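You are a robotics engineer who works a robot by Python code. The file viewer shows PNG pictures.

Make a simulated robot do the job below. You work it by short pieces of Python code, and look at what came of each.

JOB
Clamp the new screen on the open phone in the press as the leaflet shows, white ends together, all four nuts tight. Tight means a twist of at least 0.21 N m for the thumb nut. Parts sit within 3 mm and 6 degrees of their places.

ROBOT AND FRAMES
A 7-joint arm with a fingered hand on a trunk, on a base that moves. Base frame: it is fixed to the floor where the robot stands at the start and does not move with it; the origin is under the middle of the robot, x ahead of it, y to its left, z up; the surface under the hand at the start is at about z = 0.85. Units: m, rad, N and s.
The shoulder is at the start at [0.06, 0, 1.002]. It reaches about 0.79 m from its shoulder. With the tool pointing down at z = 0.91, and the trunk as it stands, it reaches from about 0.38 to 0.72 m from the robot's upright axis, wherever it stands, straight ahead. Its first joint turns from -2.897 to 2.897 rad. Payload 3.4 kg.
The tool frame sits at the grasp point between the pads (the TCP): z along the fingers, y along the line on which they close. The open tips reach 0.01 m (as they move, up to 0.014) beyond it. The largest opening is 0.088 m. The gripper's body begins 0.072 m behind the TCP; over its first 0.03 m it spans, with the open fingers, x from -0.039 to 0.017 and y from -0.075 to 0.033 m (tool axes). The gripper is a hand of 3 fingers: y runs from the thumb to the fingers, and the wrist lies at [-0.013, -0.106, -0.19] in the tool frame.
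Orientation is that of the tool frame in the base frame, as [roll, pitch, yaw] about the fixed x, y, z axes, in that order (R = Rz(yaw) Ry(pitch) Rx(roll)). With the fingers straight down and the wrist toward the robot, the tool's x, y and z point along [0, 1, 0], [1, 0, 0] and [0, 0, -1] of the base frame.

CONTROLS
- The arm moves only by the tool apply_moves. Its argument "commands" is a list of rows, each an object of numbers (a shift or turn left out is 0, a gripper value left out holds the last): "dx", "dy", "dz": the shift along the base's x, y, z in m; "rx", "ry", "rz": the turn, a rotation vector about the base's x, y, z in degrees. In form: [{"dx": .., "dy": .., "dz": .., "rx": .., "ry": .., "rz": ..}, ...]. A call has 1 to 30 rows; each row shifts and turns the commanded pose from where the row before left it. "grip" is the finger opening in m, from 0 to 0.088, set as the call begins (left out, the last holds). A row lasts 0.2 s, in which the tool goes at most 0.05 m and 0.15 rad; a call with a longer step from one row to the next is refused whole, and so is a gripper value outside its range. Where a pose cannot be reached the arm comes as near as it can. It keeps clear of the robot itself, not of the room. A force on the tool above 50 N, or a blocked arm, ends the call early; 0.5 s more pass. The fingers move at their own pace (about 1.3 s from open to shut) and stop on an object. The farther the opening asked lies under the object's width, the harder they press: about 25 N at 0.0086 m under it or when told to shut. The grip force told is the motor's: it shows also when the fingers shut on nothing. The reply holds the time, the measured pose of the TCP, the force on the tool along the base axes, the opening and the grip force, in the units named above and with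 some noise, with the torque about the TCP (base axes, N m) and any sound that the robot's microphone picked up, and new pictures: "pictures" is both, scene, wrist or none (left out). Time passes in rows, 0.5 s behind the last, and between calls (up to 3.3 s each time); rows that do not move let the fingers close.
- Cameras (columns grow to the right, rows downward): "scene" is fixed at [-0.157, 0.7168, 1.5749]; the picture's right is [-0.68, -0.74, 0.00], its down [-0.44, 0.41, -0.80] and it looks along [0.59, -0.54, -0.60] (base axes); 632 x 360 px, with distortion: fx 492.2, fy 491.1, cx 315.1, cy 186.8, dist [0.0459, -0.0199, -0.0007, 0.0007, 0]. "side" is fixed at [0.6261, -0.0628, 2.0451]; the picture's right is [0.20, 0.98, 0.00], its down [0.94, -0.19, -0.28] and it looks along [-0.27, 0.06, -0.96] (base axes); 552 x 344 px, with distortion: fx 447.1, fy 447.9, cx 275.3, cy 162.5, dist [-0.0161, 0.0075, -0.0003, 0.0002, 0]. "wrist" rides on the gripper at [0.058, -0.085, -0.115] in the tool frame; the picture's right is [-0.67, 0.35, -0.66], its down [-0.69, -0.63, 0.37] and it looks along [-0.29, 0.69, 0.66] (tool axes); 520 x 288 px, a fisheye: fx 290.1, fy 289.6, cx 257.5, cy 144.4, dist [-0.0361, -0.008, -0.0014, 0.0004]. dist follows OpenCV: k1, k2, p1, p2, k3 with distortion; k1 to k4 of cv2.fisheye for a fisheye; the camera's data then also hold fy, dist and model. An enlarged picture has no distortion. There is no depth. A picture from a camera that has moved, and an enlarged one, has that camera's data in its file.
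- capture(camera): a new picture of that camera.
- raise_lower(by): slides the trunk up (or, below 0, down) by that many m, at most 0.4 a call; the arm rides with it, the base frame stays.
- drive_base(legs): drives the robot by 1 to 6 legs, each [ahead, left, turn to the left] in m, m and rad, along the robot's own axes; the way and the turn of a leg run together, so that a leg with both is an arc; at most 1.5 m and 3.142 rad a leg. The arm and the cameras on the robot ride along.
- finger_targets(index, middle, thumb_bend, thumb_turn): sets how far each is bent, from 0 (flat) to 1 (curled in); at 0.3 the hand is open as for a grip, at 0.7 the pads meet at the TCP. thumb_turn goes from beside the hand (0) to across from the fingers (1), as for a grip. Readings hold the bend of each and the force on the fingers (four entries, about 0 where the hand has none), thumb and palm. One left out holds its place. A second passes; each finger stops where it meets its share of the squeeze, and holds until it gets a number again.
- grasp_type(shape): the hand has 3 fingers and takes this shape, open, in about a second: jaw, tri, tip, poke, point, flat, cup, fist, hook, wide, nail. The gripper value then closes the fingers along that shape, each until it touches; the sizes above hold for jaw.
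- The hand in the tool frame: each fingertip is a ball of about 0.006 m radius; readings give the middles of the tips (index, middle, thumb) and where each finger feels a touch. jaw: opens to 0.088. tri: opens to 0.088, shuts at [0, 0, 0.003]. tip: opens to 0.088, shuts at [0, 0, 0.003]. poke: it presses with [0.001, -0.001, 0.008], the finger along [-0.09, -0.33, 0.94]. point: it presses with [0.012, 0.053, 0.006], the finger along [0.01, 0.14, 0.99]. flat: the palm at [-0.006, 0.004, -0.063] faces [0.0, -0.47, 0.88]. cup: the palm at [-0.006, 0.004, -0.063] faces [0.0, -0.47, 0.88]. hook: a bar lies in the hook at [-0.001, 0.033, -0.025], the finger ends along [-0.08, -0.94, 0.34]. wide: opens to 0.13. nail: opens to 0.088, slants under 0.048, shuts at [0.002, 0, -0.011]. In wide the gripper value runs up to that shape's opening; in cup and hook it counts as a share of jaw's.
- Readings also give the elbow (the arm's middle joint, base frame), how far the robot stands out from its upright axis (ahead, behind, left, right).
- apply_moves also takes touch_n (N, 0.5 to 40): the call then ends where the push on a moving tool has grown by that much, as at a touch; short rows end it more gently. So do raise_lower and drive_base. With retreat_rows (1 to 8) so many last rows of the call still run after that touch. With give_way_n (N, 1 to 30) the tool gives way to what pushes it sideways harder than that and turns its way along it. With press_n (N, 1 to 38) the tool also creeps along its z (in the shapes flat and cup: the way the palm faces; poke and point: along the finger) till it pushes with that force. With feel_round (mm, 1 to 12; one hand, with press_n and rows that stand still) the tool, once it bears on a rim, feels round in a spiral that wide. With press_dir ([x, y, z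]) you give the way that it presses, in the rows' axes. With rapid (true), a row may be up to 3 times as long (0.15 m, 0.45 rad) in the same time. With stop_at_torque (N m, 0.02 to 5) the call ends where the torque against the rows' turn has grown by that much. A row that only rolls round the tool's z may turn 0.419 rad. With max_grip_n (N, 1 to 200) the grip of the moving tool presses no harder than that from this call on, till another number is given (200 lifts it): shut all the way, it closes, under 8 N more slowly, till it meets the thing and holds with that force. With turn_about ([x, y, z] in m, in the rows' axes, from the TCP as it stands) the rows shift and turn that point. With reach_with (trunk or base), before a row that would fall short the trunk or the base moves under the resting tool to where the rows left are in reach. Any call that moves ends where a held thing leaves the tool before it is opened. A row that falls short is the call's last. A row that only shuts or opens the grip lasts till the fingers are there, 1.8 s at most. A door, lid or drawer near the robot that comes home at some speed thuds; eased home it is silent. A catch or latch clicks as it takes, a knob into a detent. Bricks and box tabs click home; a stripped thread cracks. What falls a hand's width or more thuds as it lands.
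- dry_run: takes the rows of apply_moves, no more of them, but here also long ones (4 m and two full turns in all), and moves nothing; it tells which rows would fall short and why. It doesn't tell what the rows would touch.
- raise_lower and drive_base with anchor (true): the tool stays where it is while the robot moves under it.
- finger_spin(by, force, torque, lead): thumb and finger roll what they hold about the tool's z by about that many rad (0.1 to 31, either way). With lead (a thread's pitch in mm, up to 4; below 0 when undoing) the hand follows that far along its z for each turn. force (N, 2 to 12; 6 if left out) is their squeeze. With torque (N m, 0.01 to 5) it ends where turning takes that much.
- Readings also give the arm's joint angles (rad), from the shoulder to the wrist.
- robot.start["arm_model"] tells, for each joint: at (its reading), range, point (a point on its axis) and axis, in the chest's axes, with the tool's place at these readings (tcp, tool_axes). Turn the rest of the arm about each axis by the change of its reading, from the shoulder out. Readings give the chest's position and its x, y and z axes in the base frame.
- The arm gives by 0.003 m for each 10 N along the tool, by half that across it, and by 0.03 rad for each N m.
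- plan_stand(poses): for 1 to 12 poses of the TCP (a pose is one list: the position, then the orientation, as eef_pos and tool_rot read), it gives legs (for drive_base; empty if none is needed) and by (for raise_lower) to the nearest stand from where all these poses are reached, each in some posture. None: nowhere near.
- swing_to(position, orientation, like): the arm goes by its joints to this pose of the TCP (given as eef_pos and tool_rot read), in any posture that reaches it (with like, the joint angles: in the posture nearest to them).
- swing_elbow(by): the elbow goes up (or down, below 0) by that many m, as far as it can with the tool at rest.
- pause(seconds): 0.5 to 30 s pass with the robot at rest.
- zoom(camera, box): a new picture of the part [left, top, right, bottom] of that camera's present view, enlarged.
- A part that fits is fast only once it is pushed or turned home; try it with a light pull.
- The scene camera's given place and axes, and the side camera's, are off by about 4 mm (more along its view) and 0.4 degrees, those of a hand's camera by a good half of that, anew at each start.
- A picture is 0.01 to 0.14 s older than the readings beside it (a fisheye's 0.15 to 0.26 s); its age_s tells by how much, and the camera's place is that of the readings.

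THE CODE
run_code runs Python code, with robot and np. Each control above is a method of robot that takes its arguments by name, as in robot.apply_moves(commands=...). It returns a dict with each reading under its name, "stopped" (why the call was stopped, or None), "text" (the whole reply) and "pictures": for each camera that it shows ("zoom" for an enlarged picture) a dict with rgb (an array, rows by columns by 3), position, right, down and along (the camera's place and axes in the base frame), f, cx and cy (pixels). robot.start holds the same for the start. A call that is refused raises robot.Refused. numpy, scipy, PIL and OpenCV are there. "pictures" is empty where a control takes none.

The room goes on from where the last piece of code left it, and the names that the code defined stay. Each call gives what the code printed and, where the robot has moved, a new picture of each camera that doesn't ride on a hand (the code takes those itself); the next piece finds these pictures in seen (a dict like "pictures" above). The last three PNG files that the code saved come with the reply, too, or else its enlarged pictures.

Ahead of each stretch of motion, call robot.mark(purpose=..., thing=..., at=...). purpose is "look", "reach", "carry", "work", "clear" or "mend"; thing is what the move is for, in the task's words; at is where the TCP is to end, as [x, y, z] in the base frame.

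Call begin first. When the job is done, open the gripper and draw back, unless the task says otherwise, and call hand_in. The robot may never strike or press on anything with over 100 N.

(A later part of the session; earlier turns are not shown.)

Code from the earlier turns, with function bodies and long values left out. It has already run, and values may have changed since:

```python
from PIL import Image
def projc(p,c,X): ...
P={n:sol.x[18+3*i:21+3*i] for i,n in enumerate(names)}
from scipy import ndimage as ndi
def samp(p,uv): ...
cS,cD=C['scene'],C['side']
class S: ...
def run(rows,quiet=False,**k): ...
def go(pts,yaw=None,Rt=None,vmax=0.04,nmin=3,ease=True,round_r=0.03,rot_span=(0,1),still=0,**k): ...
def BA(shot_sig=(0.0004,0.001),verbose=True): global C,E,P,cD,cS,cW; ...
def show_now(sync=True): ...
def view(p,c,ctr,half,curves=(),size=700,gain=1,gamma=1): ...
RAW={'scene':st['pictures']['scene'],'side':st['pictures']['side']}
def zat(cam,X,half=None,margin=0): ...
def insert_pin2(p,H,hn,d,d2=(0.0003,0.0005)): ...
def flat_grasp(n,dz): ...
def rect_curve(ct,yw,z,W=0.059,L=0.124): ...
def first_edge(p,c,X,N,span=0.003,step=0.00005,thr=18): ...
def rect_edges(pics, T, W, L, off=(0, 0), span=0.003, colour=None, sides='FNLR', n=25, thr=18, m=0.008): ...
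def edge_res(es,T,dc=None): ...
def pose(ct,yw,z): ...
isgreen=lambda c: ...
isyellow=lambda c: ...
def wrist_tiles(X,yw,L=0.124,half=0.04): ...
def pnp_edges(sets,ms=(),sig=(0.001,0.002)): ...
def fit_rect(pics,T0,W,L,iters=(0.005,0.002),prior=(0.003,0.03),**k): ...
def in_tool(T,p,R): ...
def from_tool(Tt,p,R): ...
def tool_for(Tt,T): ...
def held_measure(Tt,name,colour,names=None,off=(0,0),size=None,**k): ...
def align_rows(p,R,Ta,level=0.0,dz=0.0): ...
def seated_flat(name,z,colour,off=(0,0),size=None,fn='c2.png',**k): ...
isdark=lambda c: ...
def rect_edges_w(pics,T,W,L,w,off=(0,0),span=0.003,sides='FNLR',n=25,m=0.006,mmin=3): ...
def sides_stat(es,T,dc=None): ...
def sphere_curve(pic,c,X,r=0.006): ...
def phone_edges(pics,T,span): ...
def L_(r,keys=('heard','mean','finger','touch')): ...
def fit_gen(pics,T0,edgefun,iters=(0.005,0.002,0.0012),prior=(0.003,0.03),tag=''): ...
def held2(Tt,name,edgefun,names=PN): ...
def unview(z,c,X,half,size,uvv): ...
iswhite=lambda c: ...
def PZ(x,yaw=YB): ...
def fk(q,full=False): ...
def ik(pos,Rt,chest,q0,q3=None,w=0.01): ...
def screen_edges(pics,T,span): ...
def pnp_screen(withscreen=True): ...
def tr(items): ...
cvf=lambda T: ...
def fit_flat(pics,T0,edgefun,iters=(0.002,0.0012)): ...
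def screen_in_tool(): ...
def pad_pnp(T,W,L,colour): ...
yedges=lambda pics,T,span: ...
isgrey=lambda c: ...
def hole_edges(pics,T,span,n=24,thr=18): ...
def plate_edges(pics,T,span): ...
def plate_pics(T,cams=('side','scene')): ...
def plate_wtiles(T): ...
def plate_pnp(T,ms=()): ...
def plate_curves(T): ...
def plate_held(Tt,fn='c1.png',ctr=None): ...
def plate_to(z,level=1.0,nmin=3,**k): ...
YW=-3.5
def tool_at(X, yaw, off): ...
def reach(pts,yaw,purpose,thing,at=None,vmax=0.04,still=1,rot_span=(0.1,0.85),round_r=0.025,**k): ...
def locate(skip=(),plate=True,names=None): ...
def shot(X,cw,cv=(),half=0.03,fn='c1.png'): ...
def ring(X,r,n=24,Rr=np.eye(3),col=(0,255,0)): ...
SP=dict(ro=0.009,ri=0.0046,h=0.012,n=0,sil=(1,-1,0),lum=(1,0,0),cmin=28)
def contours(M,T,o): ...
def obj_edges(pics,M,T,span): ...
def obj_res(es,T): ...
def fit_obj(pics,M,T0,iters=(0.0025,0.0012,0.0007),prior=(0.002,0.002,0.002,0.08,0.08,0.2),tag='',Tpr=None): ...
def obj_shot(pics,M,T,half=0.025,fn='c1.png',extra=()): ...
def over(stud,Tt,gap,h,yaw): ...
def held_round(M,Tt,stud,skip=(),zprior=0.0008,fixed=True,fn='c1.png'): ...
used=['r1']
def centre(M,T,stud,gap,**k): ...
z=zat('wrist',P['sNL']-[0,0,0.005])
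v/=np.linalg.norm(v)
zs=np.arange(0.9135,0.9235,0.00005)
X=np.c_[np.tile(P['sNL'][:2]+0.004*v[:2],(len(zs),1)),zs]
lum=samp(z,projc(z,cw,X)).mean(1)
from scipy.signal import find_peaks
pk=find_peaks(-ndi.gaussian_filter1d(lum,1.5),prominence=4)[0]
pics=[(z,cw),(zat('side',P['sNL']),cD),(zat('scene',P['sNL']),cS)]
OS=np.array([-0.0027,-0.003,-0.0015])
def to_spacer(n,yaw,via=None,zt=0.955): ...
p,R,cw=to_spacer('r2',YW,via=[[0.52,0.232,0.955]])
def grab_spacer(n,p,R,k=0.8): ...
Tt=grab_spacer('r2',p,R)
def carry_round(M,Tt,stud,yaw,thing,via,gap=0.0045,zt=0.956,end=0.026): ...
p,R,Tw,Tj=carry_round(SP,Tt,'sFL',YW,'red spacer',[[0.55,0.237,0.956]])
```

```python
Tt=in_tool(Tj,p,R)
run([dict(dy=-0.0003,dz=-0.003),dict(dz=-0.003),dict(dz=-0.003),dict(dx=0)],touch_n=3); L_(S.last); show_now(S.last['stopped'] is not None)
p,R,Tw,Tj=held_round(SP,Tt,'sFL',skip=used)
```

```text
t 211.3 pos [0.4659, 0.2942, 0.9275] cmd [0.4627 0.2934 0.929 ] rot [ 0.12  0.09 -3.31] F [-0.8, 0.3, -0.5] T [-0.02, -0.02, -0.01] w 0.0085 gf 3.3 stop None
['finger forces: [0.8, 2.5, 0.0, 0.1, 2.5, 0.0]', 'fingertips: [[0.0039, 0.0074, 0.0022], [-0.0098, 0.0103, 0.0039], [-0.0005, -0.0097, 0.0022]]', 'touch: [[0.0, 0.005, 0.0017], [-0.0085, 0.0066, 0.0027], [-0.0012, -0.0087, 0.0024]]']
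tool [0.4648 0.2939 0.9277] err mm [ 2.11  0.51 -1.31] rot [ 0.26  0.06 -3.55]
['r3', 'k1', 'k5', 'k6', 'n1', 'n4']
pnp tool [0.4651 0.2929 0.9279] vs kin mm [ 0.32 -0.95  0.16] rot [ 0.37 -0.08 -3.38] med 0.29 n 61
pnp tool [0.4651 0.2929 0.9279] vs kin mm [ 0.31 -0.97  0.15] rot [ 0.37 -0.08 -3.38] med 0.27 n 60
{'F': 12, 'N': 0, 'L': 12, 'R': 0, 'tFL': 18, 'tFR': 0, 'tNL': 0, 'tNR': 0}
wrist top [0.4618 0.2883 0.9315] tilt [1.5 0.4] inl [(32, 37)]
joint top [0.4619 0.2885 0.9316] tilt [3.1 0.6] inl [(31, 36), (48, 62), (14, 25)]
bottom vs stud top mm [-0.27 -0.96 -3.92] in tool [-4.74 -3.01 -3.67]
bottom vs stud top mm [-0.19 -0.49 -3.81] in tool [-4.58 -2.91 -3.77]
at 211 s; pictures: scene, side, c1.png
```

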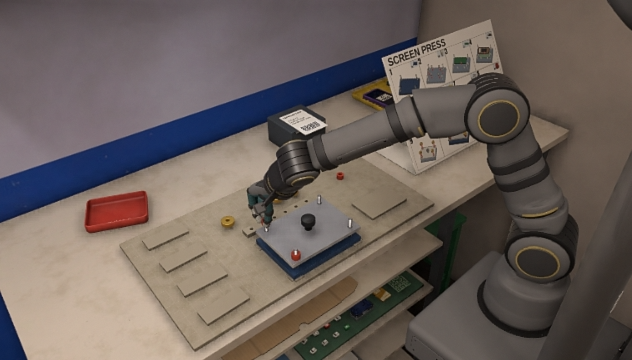

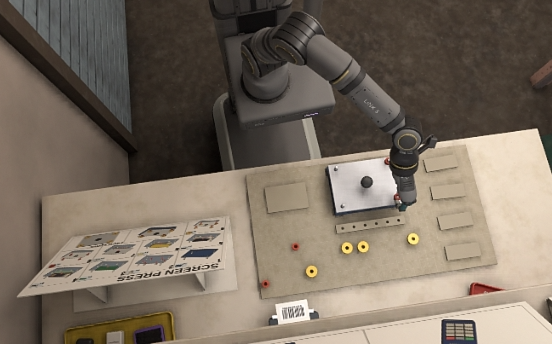

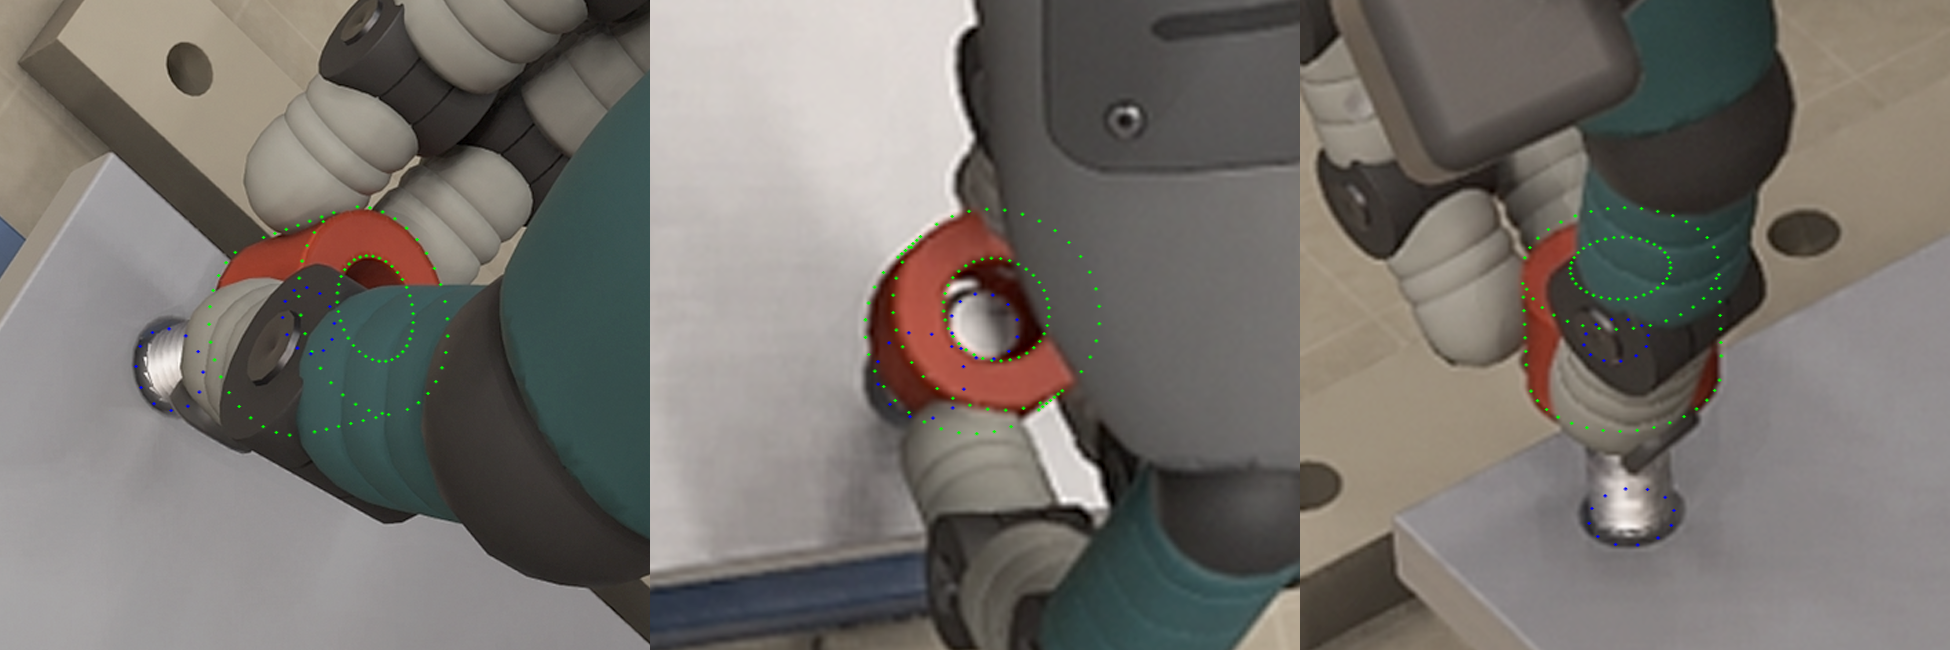

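```python
run([dict(dy=0.0003,dz=-0.004)]+[dict(dz=-0.0045)]*2+[dict(dz=-0.0025),dict(dz=-0.001),dict(dx=0)],touch_n=3); L_(S.last)
robot.mark(purpose='clear',thing='red spacer',at=[0.4627,0.2937,0.955])
run([dict(dx=0)]*2,grip=0.034); show_now()
def seat_spacer(stud):
    p,R,cw=locate(skip=used)
    X=P[stud]-[0,0,0.01]
    pics=[(zat('wrist',X,half=0.03),cw),(zat('side',X),cD),(zat('scene',X),cS)]
    T=fit_obj(pics,SP,(np.eye(3),X),prior=(0.002,0.002,0.002,0.02,0.02,0.1)); print('vs stud',((T[1]-P[stud])*1000).round(2)); obj_shot(pics,SP,T)
seat_spacer('sFL')
def rawray(cam,u,v):
    c=RAW[cam]; d=np.array(c['along'])+(u-c['cx'])/c['f']*np.array(c['right'])+(v-c['cy'])/c['f']*np.array(c['down']); return np.array(c['position']),d/np.linalg.norm(d)
def tri_raw(a,b):
    (o1,d1),(o2,d2)=rawray('scene',*a),rawray('side',*b)
    t=np.linalg.lstsq(np.c_[d1,-d2],o2-o1,rcond=None)[0]; A=o1+t[0]*d1; B=o2+t[1]*d2; return ((A+B)/2).round(3),np.linalg.norm(A-B).round(3)
print(tri_raw((381,58),(232,281)),tri_raw((418,172),(228,218)),tri_raw((365,146),(238,290)))
```

```text
t 212.6 pos [0.4654, 0.2935, 0.9113] cmd [0.4627 0.2937 0.9125] rot [ 0.12  0.09 -3.31] F [-0.6, 0.6, -0.1] T [-0.01, -0.01, 0.04] w 0.0085 gf 3.8 stop None
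['finger forces: [0.8, 2.6, 0.0, 0.1, 2.5, 0.0]', 'fingertips: [[0.0039, 0.0074, 0.0022], [-0.0098, 0.0103, 0.0039], [-0.0005, -0.0097, 0.0022]]', 'touch: [[0.0, 0.0045, 0.002], [-0.0078, 0.0067, 0.003], [-0.0005, -0.0072, 0.0033]]']
t 214.4 pos [0.4653, 0.2936, 0.9113] cmd [0.4627 0.2937 0.9125] rot [ 0.12  0.09 -3.31] F [-0.4, 0.0, -0.7] T [-0.03, 0.02, 0.03] w 0.033 gf 0.1 stop None
tool [0.4646 0.2931 0.9121] err mm [ 1.95 -0.51 -0.44] rot [ 0.25  0.02 -3.42]
['sFL', 'k1', 'k6', 'n1']
pnp tool [0.4654 0.2935 0.9108] vs kin mm [ 0.79  0.37 -1.34] rot [ 0.26 -0.   -3.5 ] med 0.48 n 45
pnp tool [0.4654 0.2935 0.9108] vs kin mm [ 0.73  0.36 -1.27] rot [ 0.28  0.01 -3.5 ] med 0.37 n 40
{'F': 13, 'N': 0, 'L': 12, 'R': 0, 'tFL': 1, 'tFR': 0, 'tNL': 0, 'tNR': 0}
 top [0.462  0.2888 0.9133] tilt [-2.6 -1.5] inl [(64, 69), (44, 62), (29, 44)]
vs stud [  0.04  -0.85 -10.12]
(array([ 0.578, -0.154,  1.106]), np.float64(0.029)) (array([ 0.413, -0.151,  0.857]), np.float64(0.009)) (array([ 0.6  , -0.16 ,  0.844]), np.float64(0.009))
at 214 s; pictures: scene, side, c1.png
```

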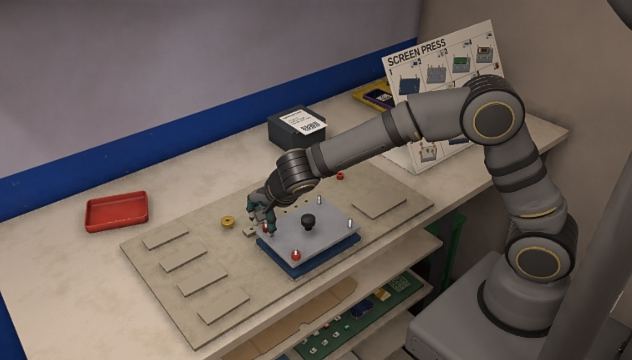

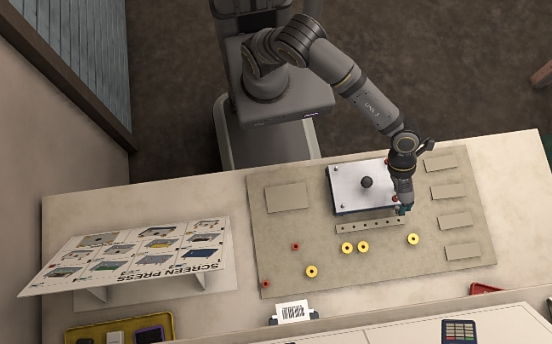

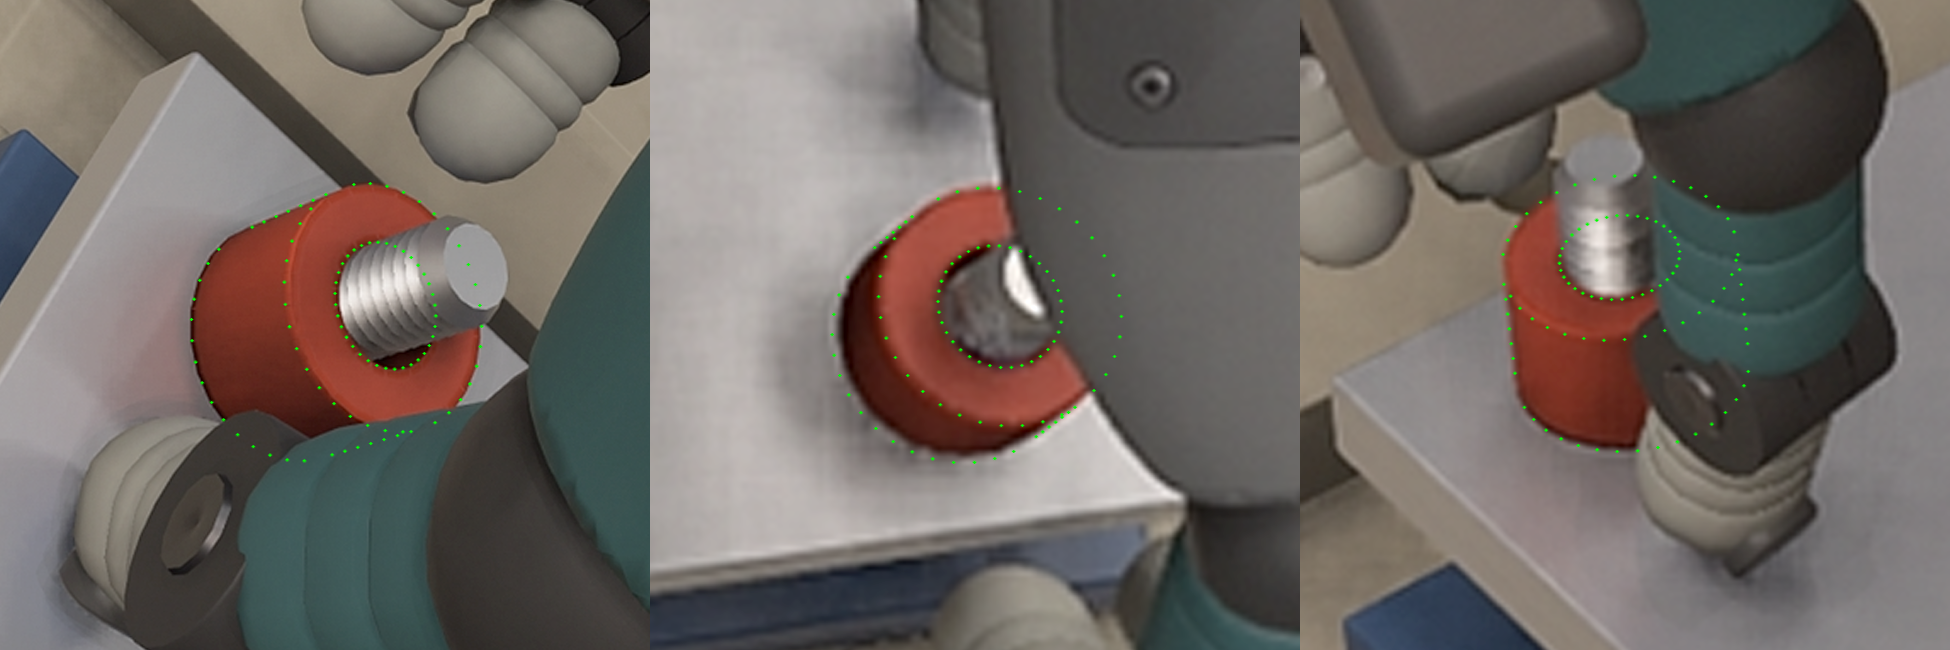

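```python
SP.update(h=0.0113,hb=0.012)
P['r4']=P['r4']+[0.0002,-0.0001,0]; P['r3']=P['r3']+[0.0002,-0.0001,0]
OS=np.array([-0.002,-0.0025,-0.0015])
p,R,cw=to_spacer('r4',-25,via=[[0.52,0.14,0.95]],zt=0.952)
```

```text
t 218.5 pos [0.6071, -0.083, 0.8741] cmd [ 0.6062 -0.0831  0.8745] rot [ -0.16   0.07 -24.97] F [0.2, -0.2, -0.1] T [0.0, -0.01, -0.03] w 0.033 gf 0.1 stop None
tool [ 0.6067 -0.0823  0.8739] err mm [ 0.46  0.83 -0.53] rot [ -0.13   0.19 -25.  ]
['r4', 'n4']
pnp n 2 tool [ 0.6065 -0.0843  0.8745] vs kin mm [-0.14 -1.96  0.58] rot [ -0.18   0.19 -24.94] rms 0.58
spacer in tool [-1.1  -3.27  1.06]
at 218 s; pictures: scene, side, c1.png
```

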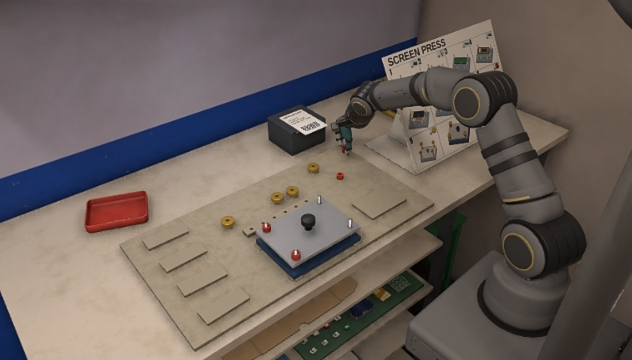

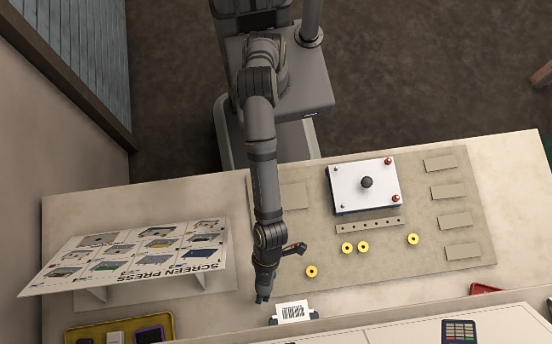

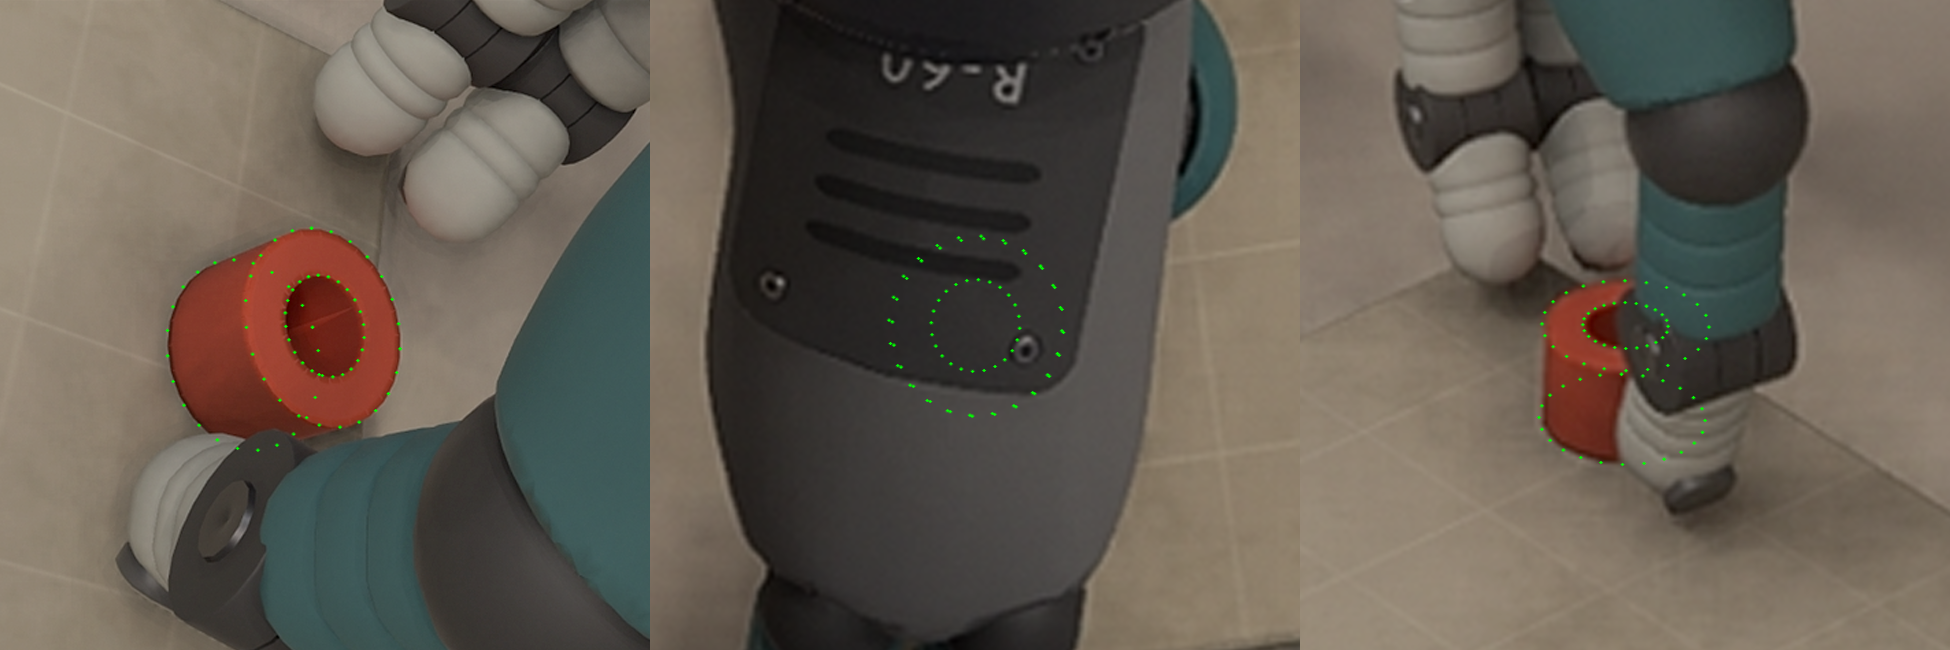

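```python
def grab_spacer(n,p,R,k=0.5,f=3.5):
    d=(P[n]-R@OS-p)*[k,k,1]
    go(S.p+d,nmin=2,ease=False,still=3,grip=0.0,max_grip_n=f); L_(S.last); show_now(False)
    X0=S.tp+S.tR@OS; X0[2]=0.8735
    pics=[(zat('wrist',X0,half=0.03),cW),(zat('side',X0),cD),(zat('scene',X0),cS)]
    T2=fit_obj(pics[:1],SP,(np.eye(3),S.tp+S.tR@OS),prior=(0.001,0.001,0.001,0.08,0.08,0.1),tag='wrist')
    Tt=in_tool(T2,S.tp,S.tR); print('in tool',Tt[1]*1000)
    obj_shot(pics,SP,T2)
    return Tt
Tt=grab_spacer('r4',p,R); used.append('r4')
```

```text
t 220.0 pos [0.6061, -0.082, 0.8703] cmd [ 0.6061 -0.0826  0.8719] rot [ -0.16   0.07 -24.85] F [0.5, 0.5, -0.4] T [0.03, 0.01, -0.02] w 0.01 gf 2.5 stop None
['mean force: [0.19, -0.22, 0.12]', 'finger forces: [1.3, 2.0, 0.0, 0.0, 3.1, 0.0]', 'fingertips: [[0.005, 0.0085, 0.0036], [-0.0092, 0.0107, 0.0038], [-0.0007, -0.014, 0.0035]]', 'touch: [[0.0027, 0.0055, 0.0042], [-0.0075, 0.0064, 0.0041], [-0.0004, -0.009, 0.0033]]']
tool [ 0.6057 -0.0821  0.8721] err mm [-0.39  0.5   0.16] rot [ -0.13   0.09 -25.01]
wrist top [ 0.6004 -0.0823  0.875 ] tilt [-0.9  0. ] inl [(53, 54)]
in tool [-2.3915 -4.6702 -2.955 ]
at 220 s; pictures: scene, side, c1.png
```

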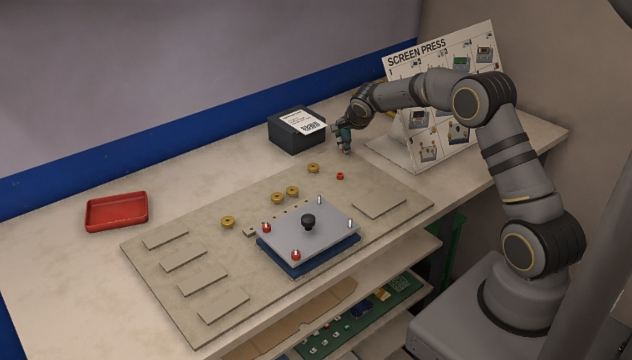

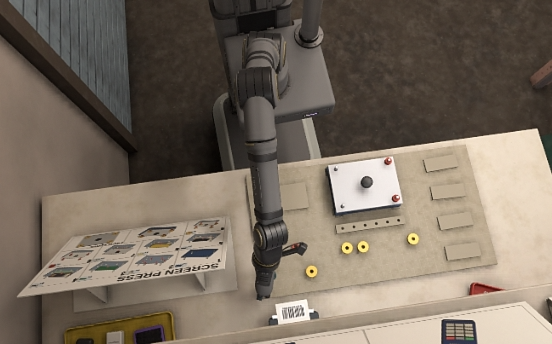

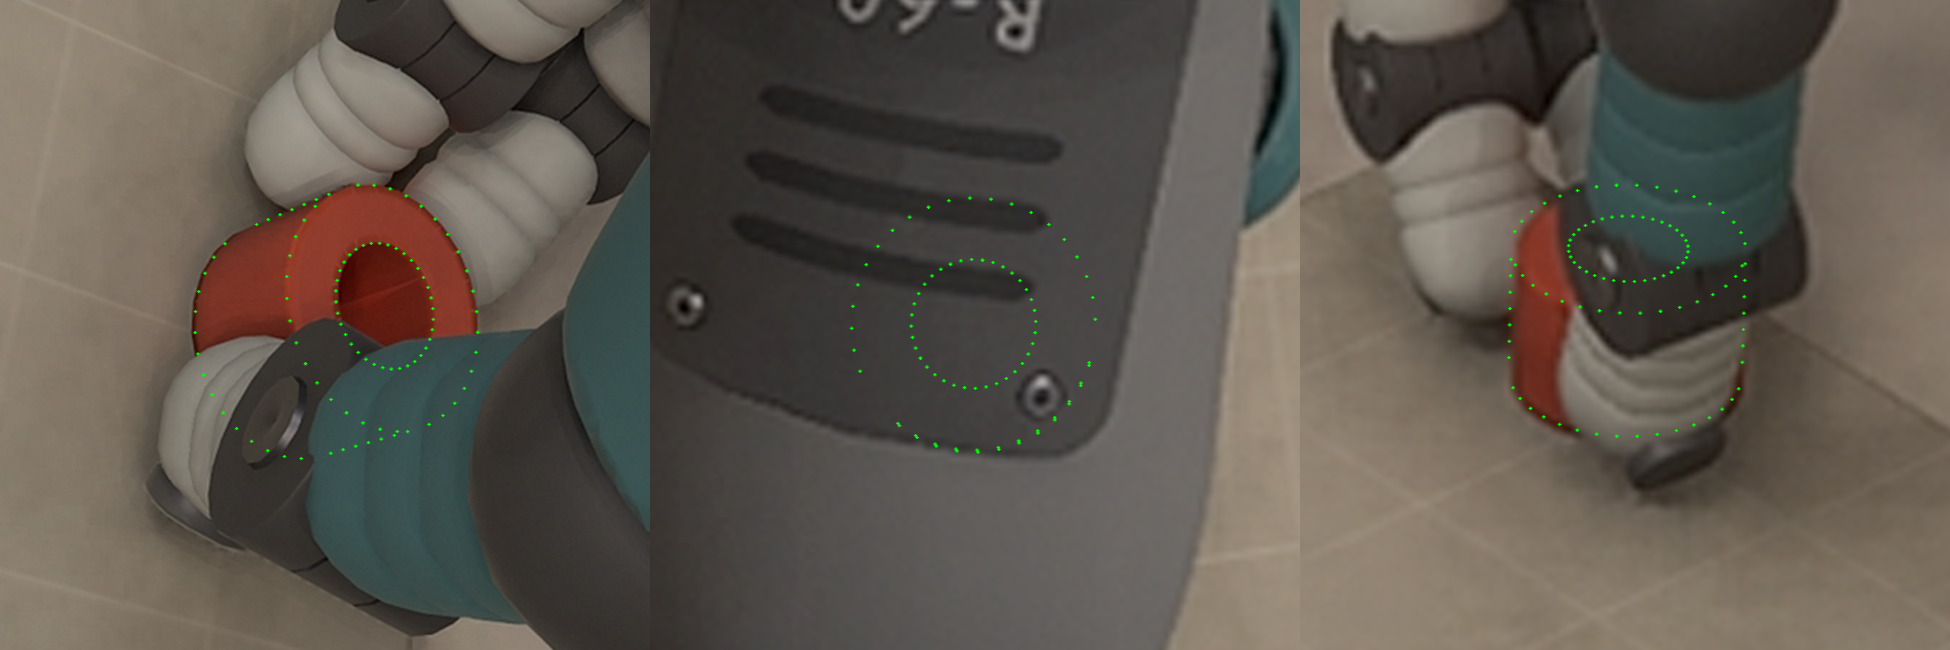

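```python
p,R,Tw,Tj=carry_round(SP,Tt,'sFR',20,'red spacer',[[0.53,0.035,0.95]],zt=0.953)
```

```text
t 223.2 pos [0.4562, 0.1542, 0.9373] cmd [0.4567 0.1537 0.937 ] rot [-0.04 -0.1  20.12] F [0.3, -0.4, 0.1] T [0.03, -0.01, -0.02] w 0.0073 gf 4.3 stop None
tool [0.4559 0.1543 0.9367] err mm [-0.81  0.59 -0.28] rot [ 0.14 -0.01 19.95]
['mean force: [0.07, 0.16, -0.13]', 'finger forces: [1.1, 2.8, 0.1, 0.1, 4.1, 0.0]', 'fingertips: [[0.005, 0.0085, 0.0036], [-0.0105, 0.0084, 0.0042], [-0.0007, -0.014, 0.0035]]', 'touch: [[0.0018, 0.0054, 0.0025], [-0.0074, 0.006, 0.0036], [-0.0013, -0.0102, 0.0032]]']
['sFL', 'k1', 'k2', 'k3', 'k4', 'k5', 'n1', 'n2']
pnp tool [0.4566 0.1548 0.9361] vs kin mm [ 0.68  0.53 -0.63] rot [ 0.22 -0.16 20.15] med 0.25 n 141
pnp tool [0.4566 0.1548 0.936 ] vs kin mm [ 0.67  0.5  -0.67] rot [ 0.24 -0.18 20.16] med 0.19 n 133
{'F': 13, 'N': 15, 'L': 27, 'R': 19, 'tFL': 0, 'tFR': 18, 'tNL': 0, 'tNR': 19}
wrist top [0.4531 0.151  0.9399] tilt [4.1 1.4] inl [(49, 50)]
joint top [0.4547 0.1507 0.9381] tilt [ 3.2 -0.1] inl [(39, 48), (14, 24), (59, 71)]
bottom vs stud top mm [-0.38  2.01  4.53] in tool [-2.32 -4.6  -3.93]
bottom vs stud top mm [1.52 1.47 2.65] in tool [-3.2  -3.22 -2.07]
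at 223 s; pictures: scene, side, c1.png
```

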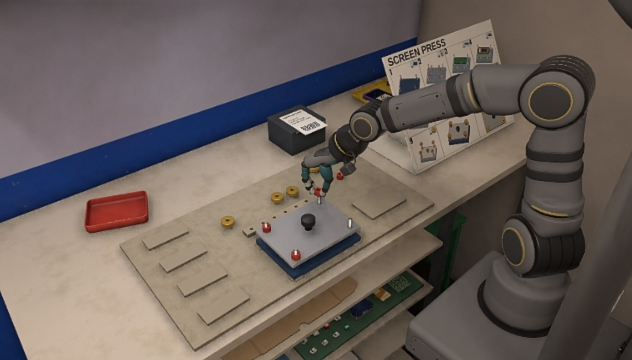

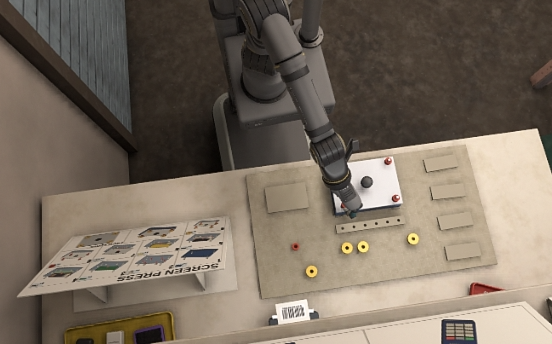

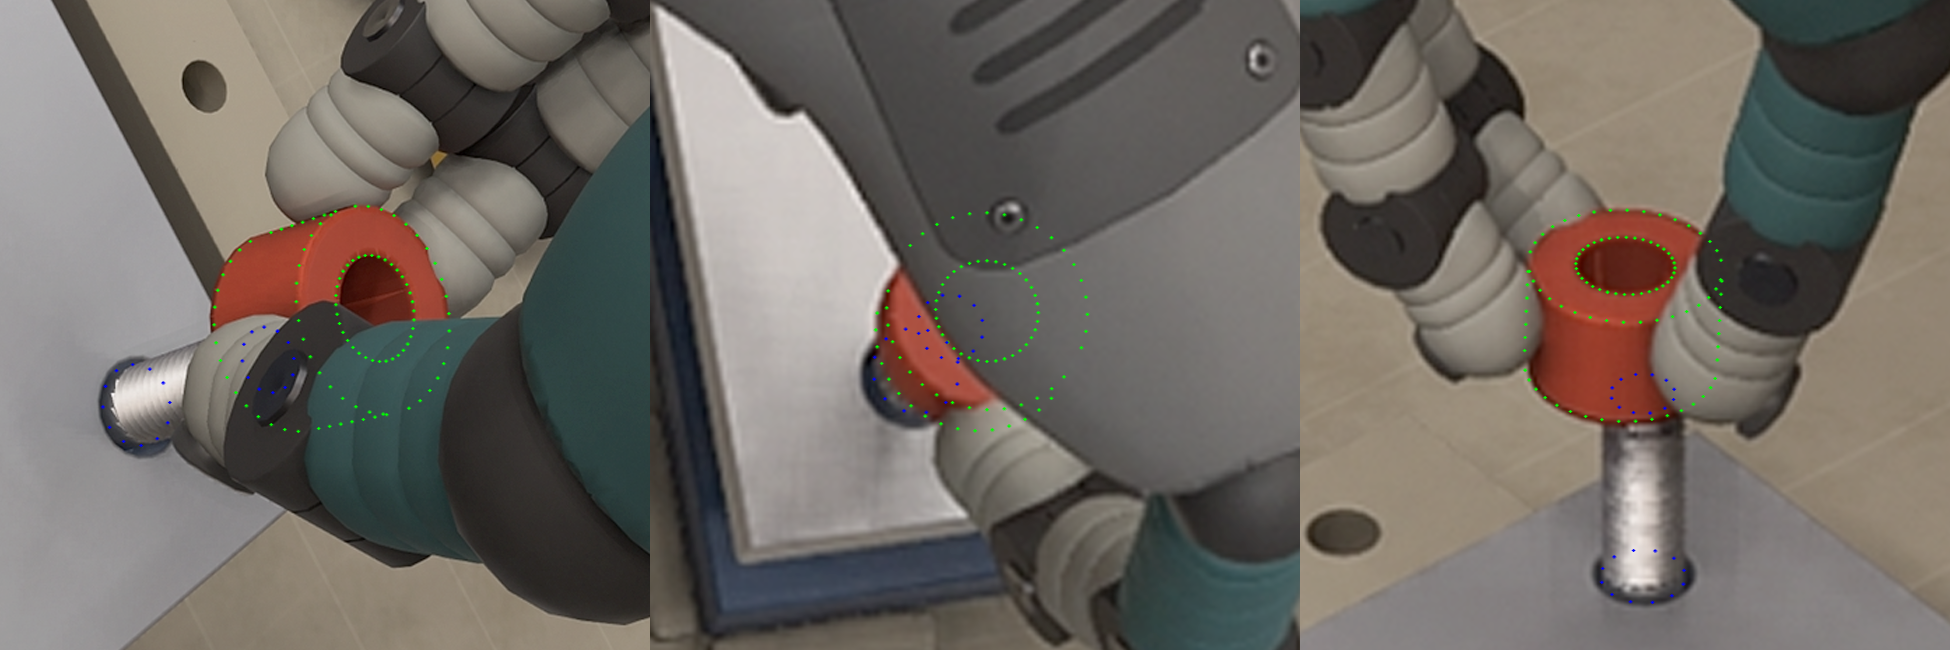

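```python
Tt=in_tool(Tj,p,R)
run([dict(dx=-0.0012,dy=-0.0009,dz=-0.001),dict(dx=0),dict(dx=0)]); show_now(False)
p,R,Tw,Tj=held_round(SP,Tt,'sFR',skip=used)
```

```text
t 224.3 pos [0.4546, 0.1541, 0.9352] cmd [0.4555 0.1528 0.936 ] rot [-0.04 -0.1  20.12] F [-1.1, 0.7, -0.1] T [0.01, -0.01, 0.01] w 0.0071 gf 3.3 stop None
tool [0.4543 0.1533 0.9364] err mm [-1.22  0.51  0.43] rot [ 0.01 -0.02 19.98]
['sFL', 'k1', 'k2', 'k3', 'k4', 'k5', 'n1', 'n2']
pnp tool [0.4553 0.1538 0.9349] vs kin mm [ 1.03  0.48 -1.48] rot [ 0.2  -0.21 20.15] med 0.29 n 142
pnp tool [0.4554 0.1537 0.9349] vs kin mm [ 1.09  0.43 -1.55] rot [ 0.24 -0.19 20.18] med 0.22 n 135
{'F': 14, 'N': 16, 'L': 27, 'R': 19, 'tFL': 0, 'tFR': 19, 'tNL': 0, 'tNR': 18}
wrist top [0.4521 0.1499 0.9385] tilt [1.3 0.1] inl [(47, 49)]
joint top [0.4534 0.1496 0.9371] tilt [0.8 0. ] inl [(42, 47), (16, 22), (68, 71)]
bottom vs stud top mm [-1.13  0.29  3.01] in tool [-2.45 -4.45 -3.61]
bottom vs stud top mm [ 0.23 -0.04  1.66] in tool [-3.15 -3.28 -2.25]
at 224 s; pictures: scene, side, c1.png
```

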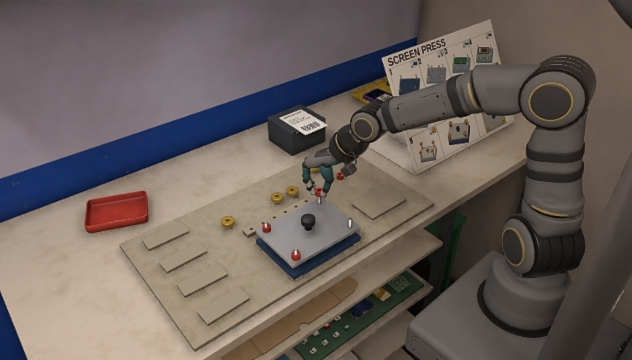

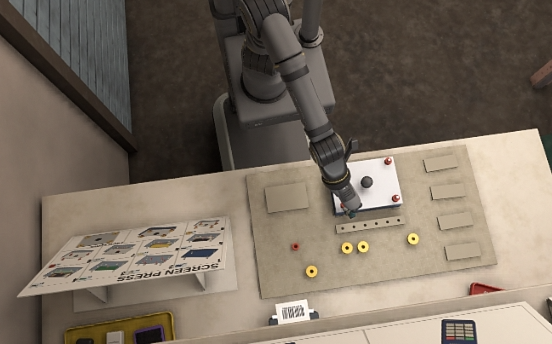

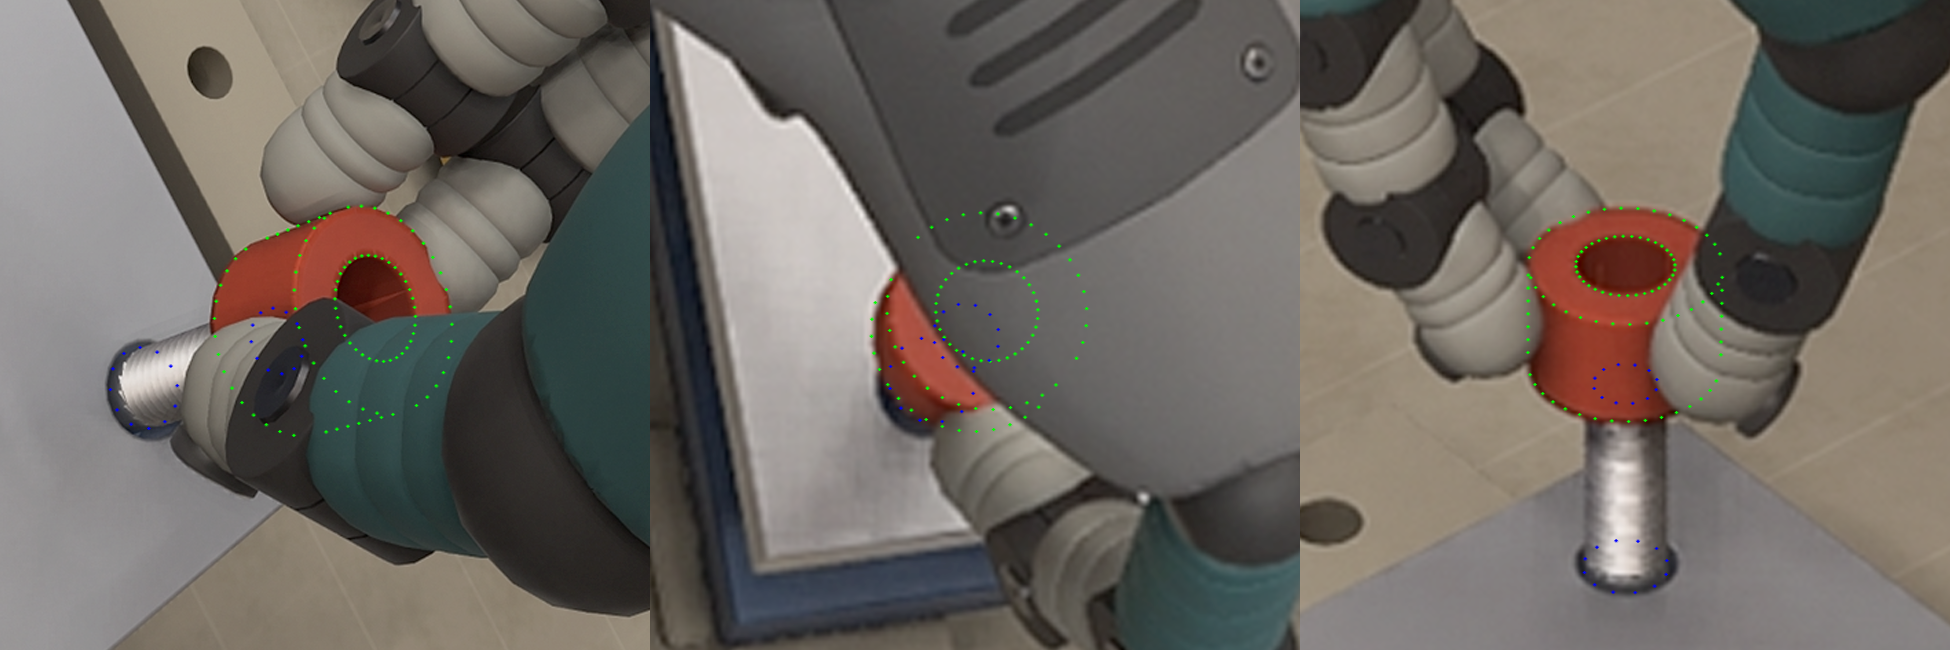

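```python
Tt=in_tool(Tj,p,R)
run([dict(dz=-0.002),dict(dz=-0.003)]+[dict(dz=-0.0047)]*3+[dict(dz=-0.0025),dict(dz=-0.001),dict(dx=0)],touch_n=3); L_(S.last); show_now(S.last['stopped'] is not None)
p,R,Tw,Tj=held_round(SP,Tt,'sFR',skip=used)
```

```text
t 226.2 pos [0.4544, 0.1536, 0.9128] cmd [0.4555 0.1528 0.9134] rot [-0.04 -0.1  20.12] F [-0.5, 0.0, 0.4] T [-0.02, -0.01, -0.01] w 0.0081 gf 3.6 stop None
['finger forces: [0.9, 3.2, 0.1, 0.1, 4.2, 0.0]', 'fingertips: [[0.0052, 0.008, 0.0026], [-0.0101, 0.0098, 0.0036], [-0.0008, -0.0146, 0.0033]]', 'touch: [[0.0029, 0.0045, 0.0032], [-0.009, 0.0059, 0.004], [-0.0028, -0.0098, 0.0028]]']
tool [0.4562 0.1532 0.9118] err mm [ 0.67  0.36 -1.63] rot [ 0.07 -0.13 19.98]
['sFR', 'k1', 'k2', 'k3', 'k4', 'k5', 'n1', 'n2', 'n4']
pnp tool [0.4558 0.1538 0.9119] vs kin mm [-0.4   0.66  0.14] rot [ 0.13 -0.21 20.08] med 0.35 n 81
pnp tool [0.4559 0.1538 0.9116] vs kin mm [-0.28  0.61 -0.2 ] rot [ 0.26 -0.2  20.1 ] med 0.26 n 75
{'F': 13, 'N': 3, 'L': 26, 'R': 7, 'tFL': 0, 'tFR': 2, 'tNL': 0, 'tNR': 0}
wrist top [0.4537 0.1494 0.9144] tilt [0.5 0.6] inl [(37, 38)]
joint top [0.4539 0.1494 0.914 ] tilt [ 0.3 -0.4] inl [(35, 37), (11, 17), (42, 55)]
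bottom vs stud top mm [  0.39  -0.4  -21.05] in tool [-3.37 -3.62 -2.86]
bottom vs stud top mm [  0.77  -0.4  -21.45] in tool [-3.39 -3.44 -2.46]
at 226 s; pictures: scene, side, c1.png
```

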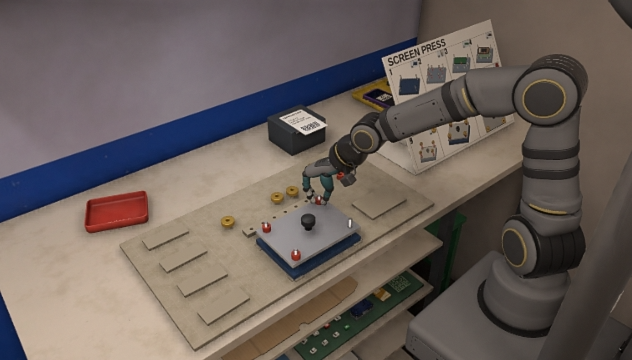

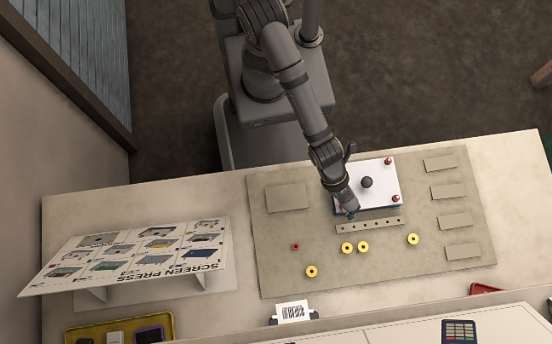

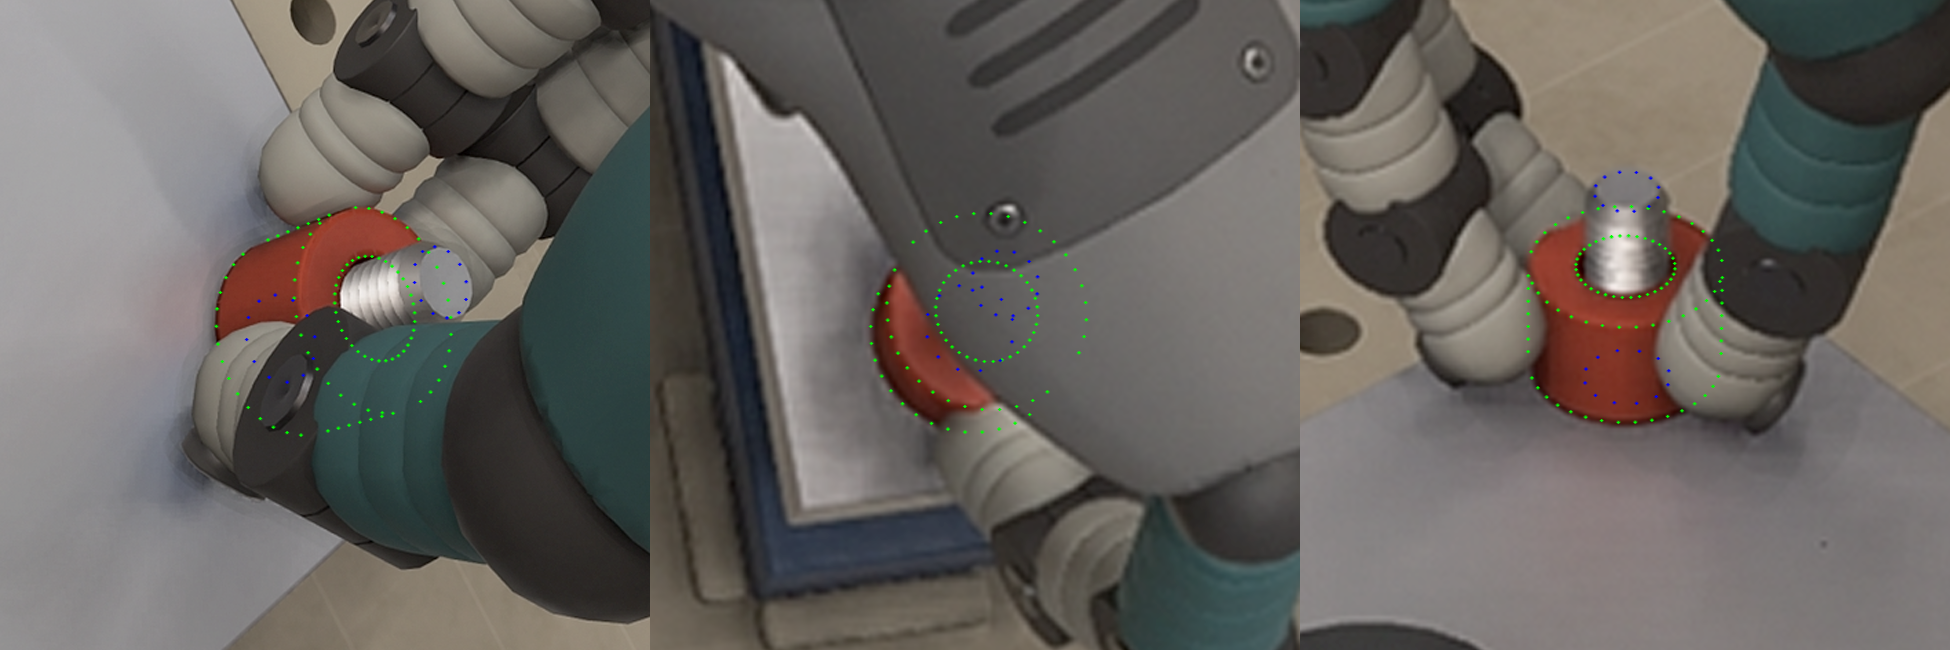

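```python
robot.mark(purpose='clear',thing='red spacer',at=[0.4555,0.1528,0.95])
run([dict(dx=0)]*2,grip=0.034); show_now()
seat_spacer('sFR')
p,R,cw=to_spacer('r3',20,via=[[0.485,0.093,0.948]],zt=0.95)
```

```text
t 227.8 pos [0.4549, 0.1535, 0.9129] cmd [0.4555 0.1528 0.9134] rot [-0.04 -0.1  20.12] F [0.0, 0.6, -0.1] T [0.03, 0.03, 0.0] w 0.035 gf 0.0 stop None
tool [0.4567 0.1531 0.9119] err mm [ 1.17  0.25 -1.53] rot [ 0.06 -0.12 19.99]
['sFR', 'k1', 'k2', 'k3', 'k4', 'k5', 'k6', 'n1', 'n2']
pnp tool [0.456  0.1538 0.9121] vs kin mm [-0.72  0.79  0.25] rot [-0.05 -0.22 20.03] med 0.35 n 73
pnp tool [0.4558 0.1539 0.912 ] vs kin mm [-0.89  0.83  0.15] rot [-0.04 -0.31 19.96] med 0.25 n 69
{'F': 14, 'N': 2, 'L': 25, 'R': 4, 'tFL': 0, 'tFR': 0, 'tNL': 0, 'tNR': 0}
 top [0.4539 0.1497 0.9135] tilt [-0.8 -1. ] inl [(77, 79), (15, 21), (69, 80)]
vs stud [ 0.77 -0.14 -9.99]
t 230.2 pos [0.5282, 0.0143, 0.8767] cmd [0.5285 0.0137 0.8745] rot [-0.04 -0.1  20.12] F [0.1, 0.7, 0.3] T [0.0, 0.01, 0.0] w 0.0351 gf 0.0 stop None
tool [0.5285 0.0134 0.8742] err mm [-0.05 -0.3  -0.23] rot [ 0.1   0.05 20.12]
['r3', 'k6']
pnp n 2 tool [0.5288 0.0139 0.8758] vs kin mm [0.28 0.49 1.55] rot [ 0.25  0.01 19.98] rms 0.75
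spacer in tool [-2.12 -2.78  2.31]
at 230 s; pictures: scene, side, c1.png
```

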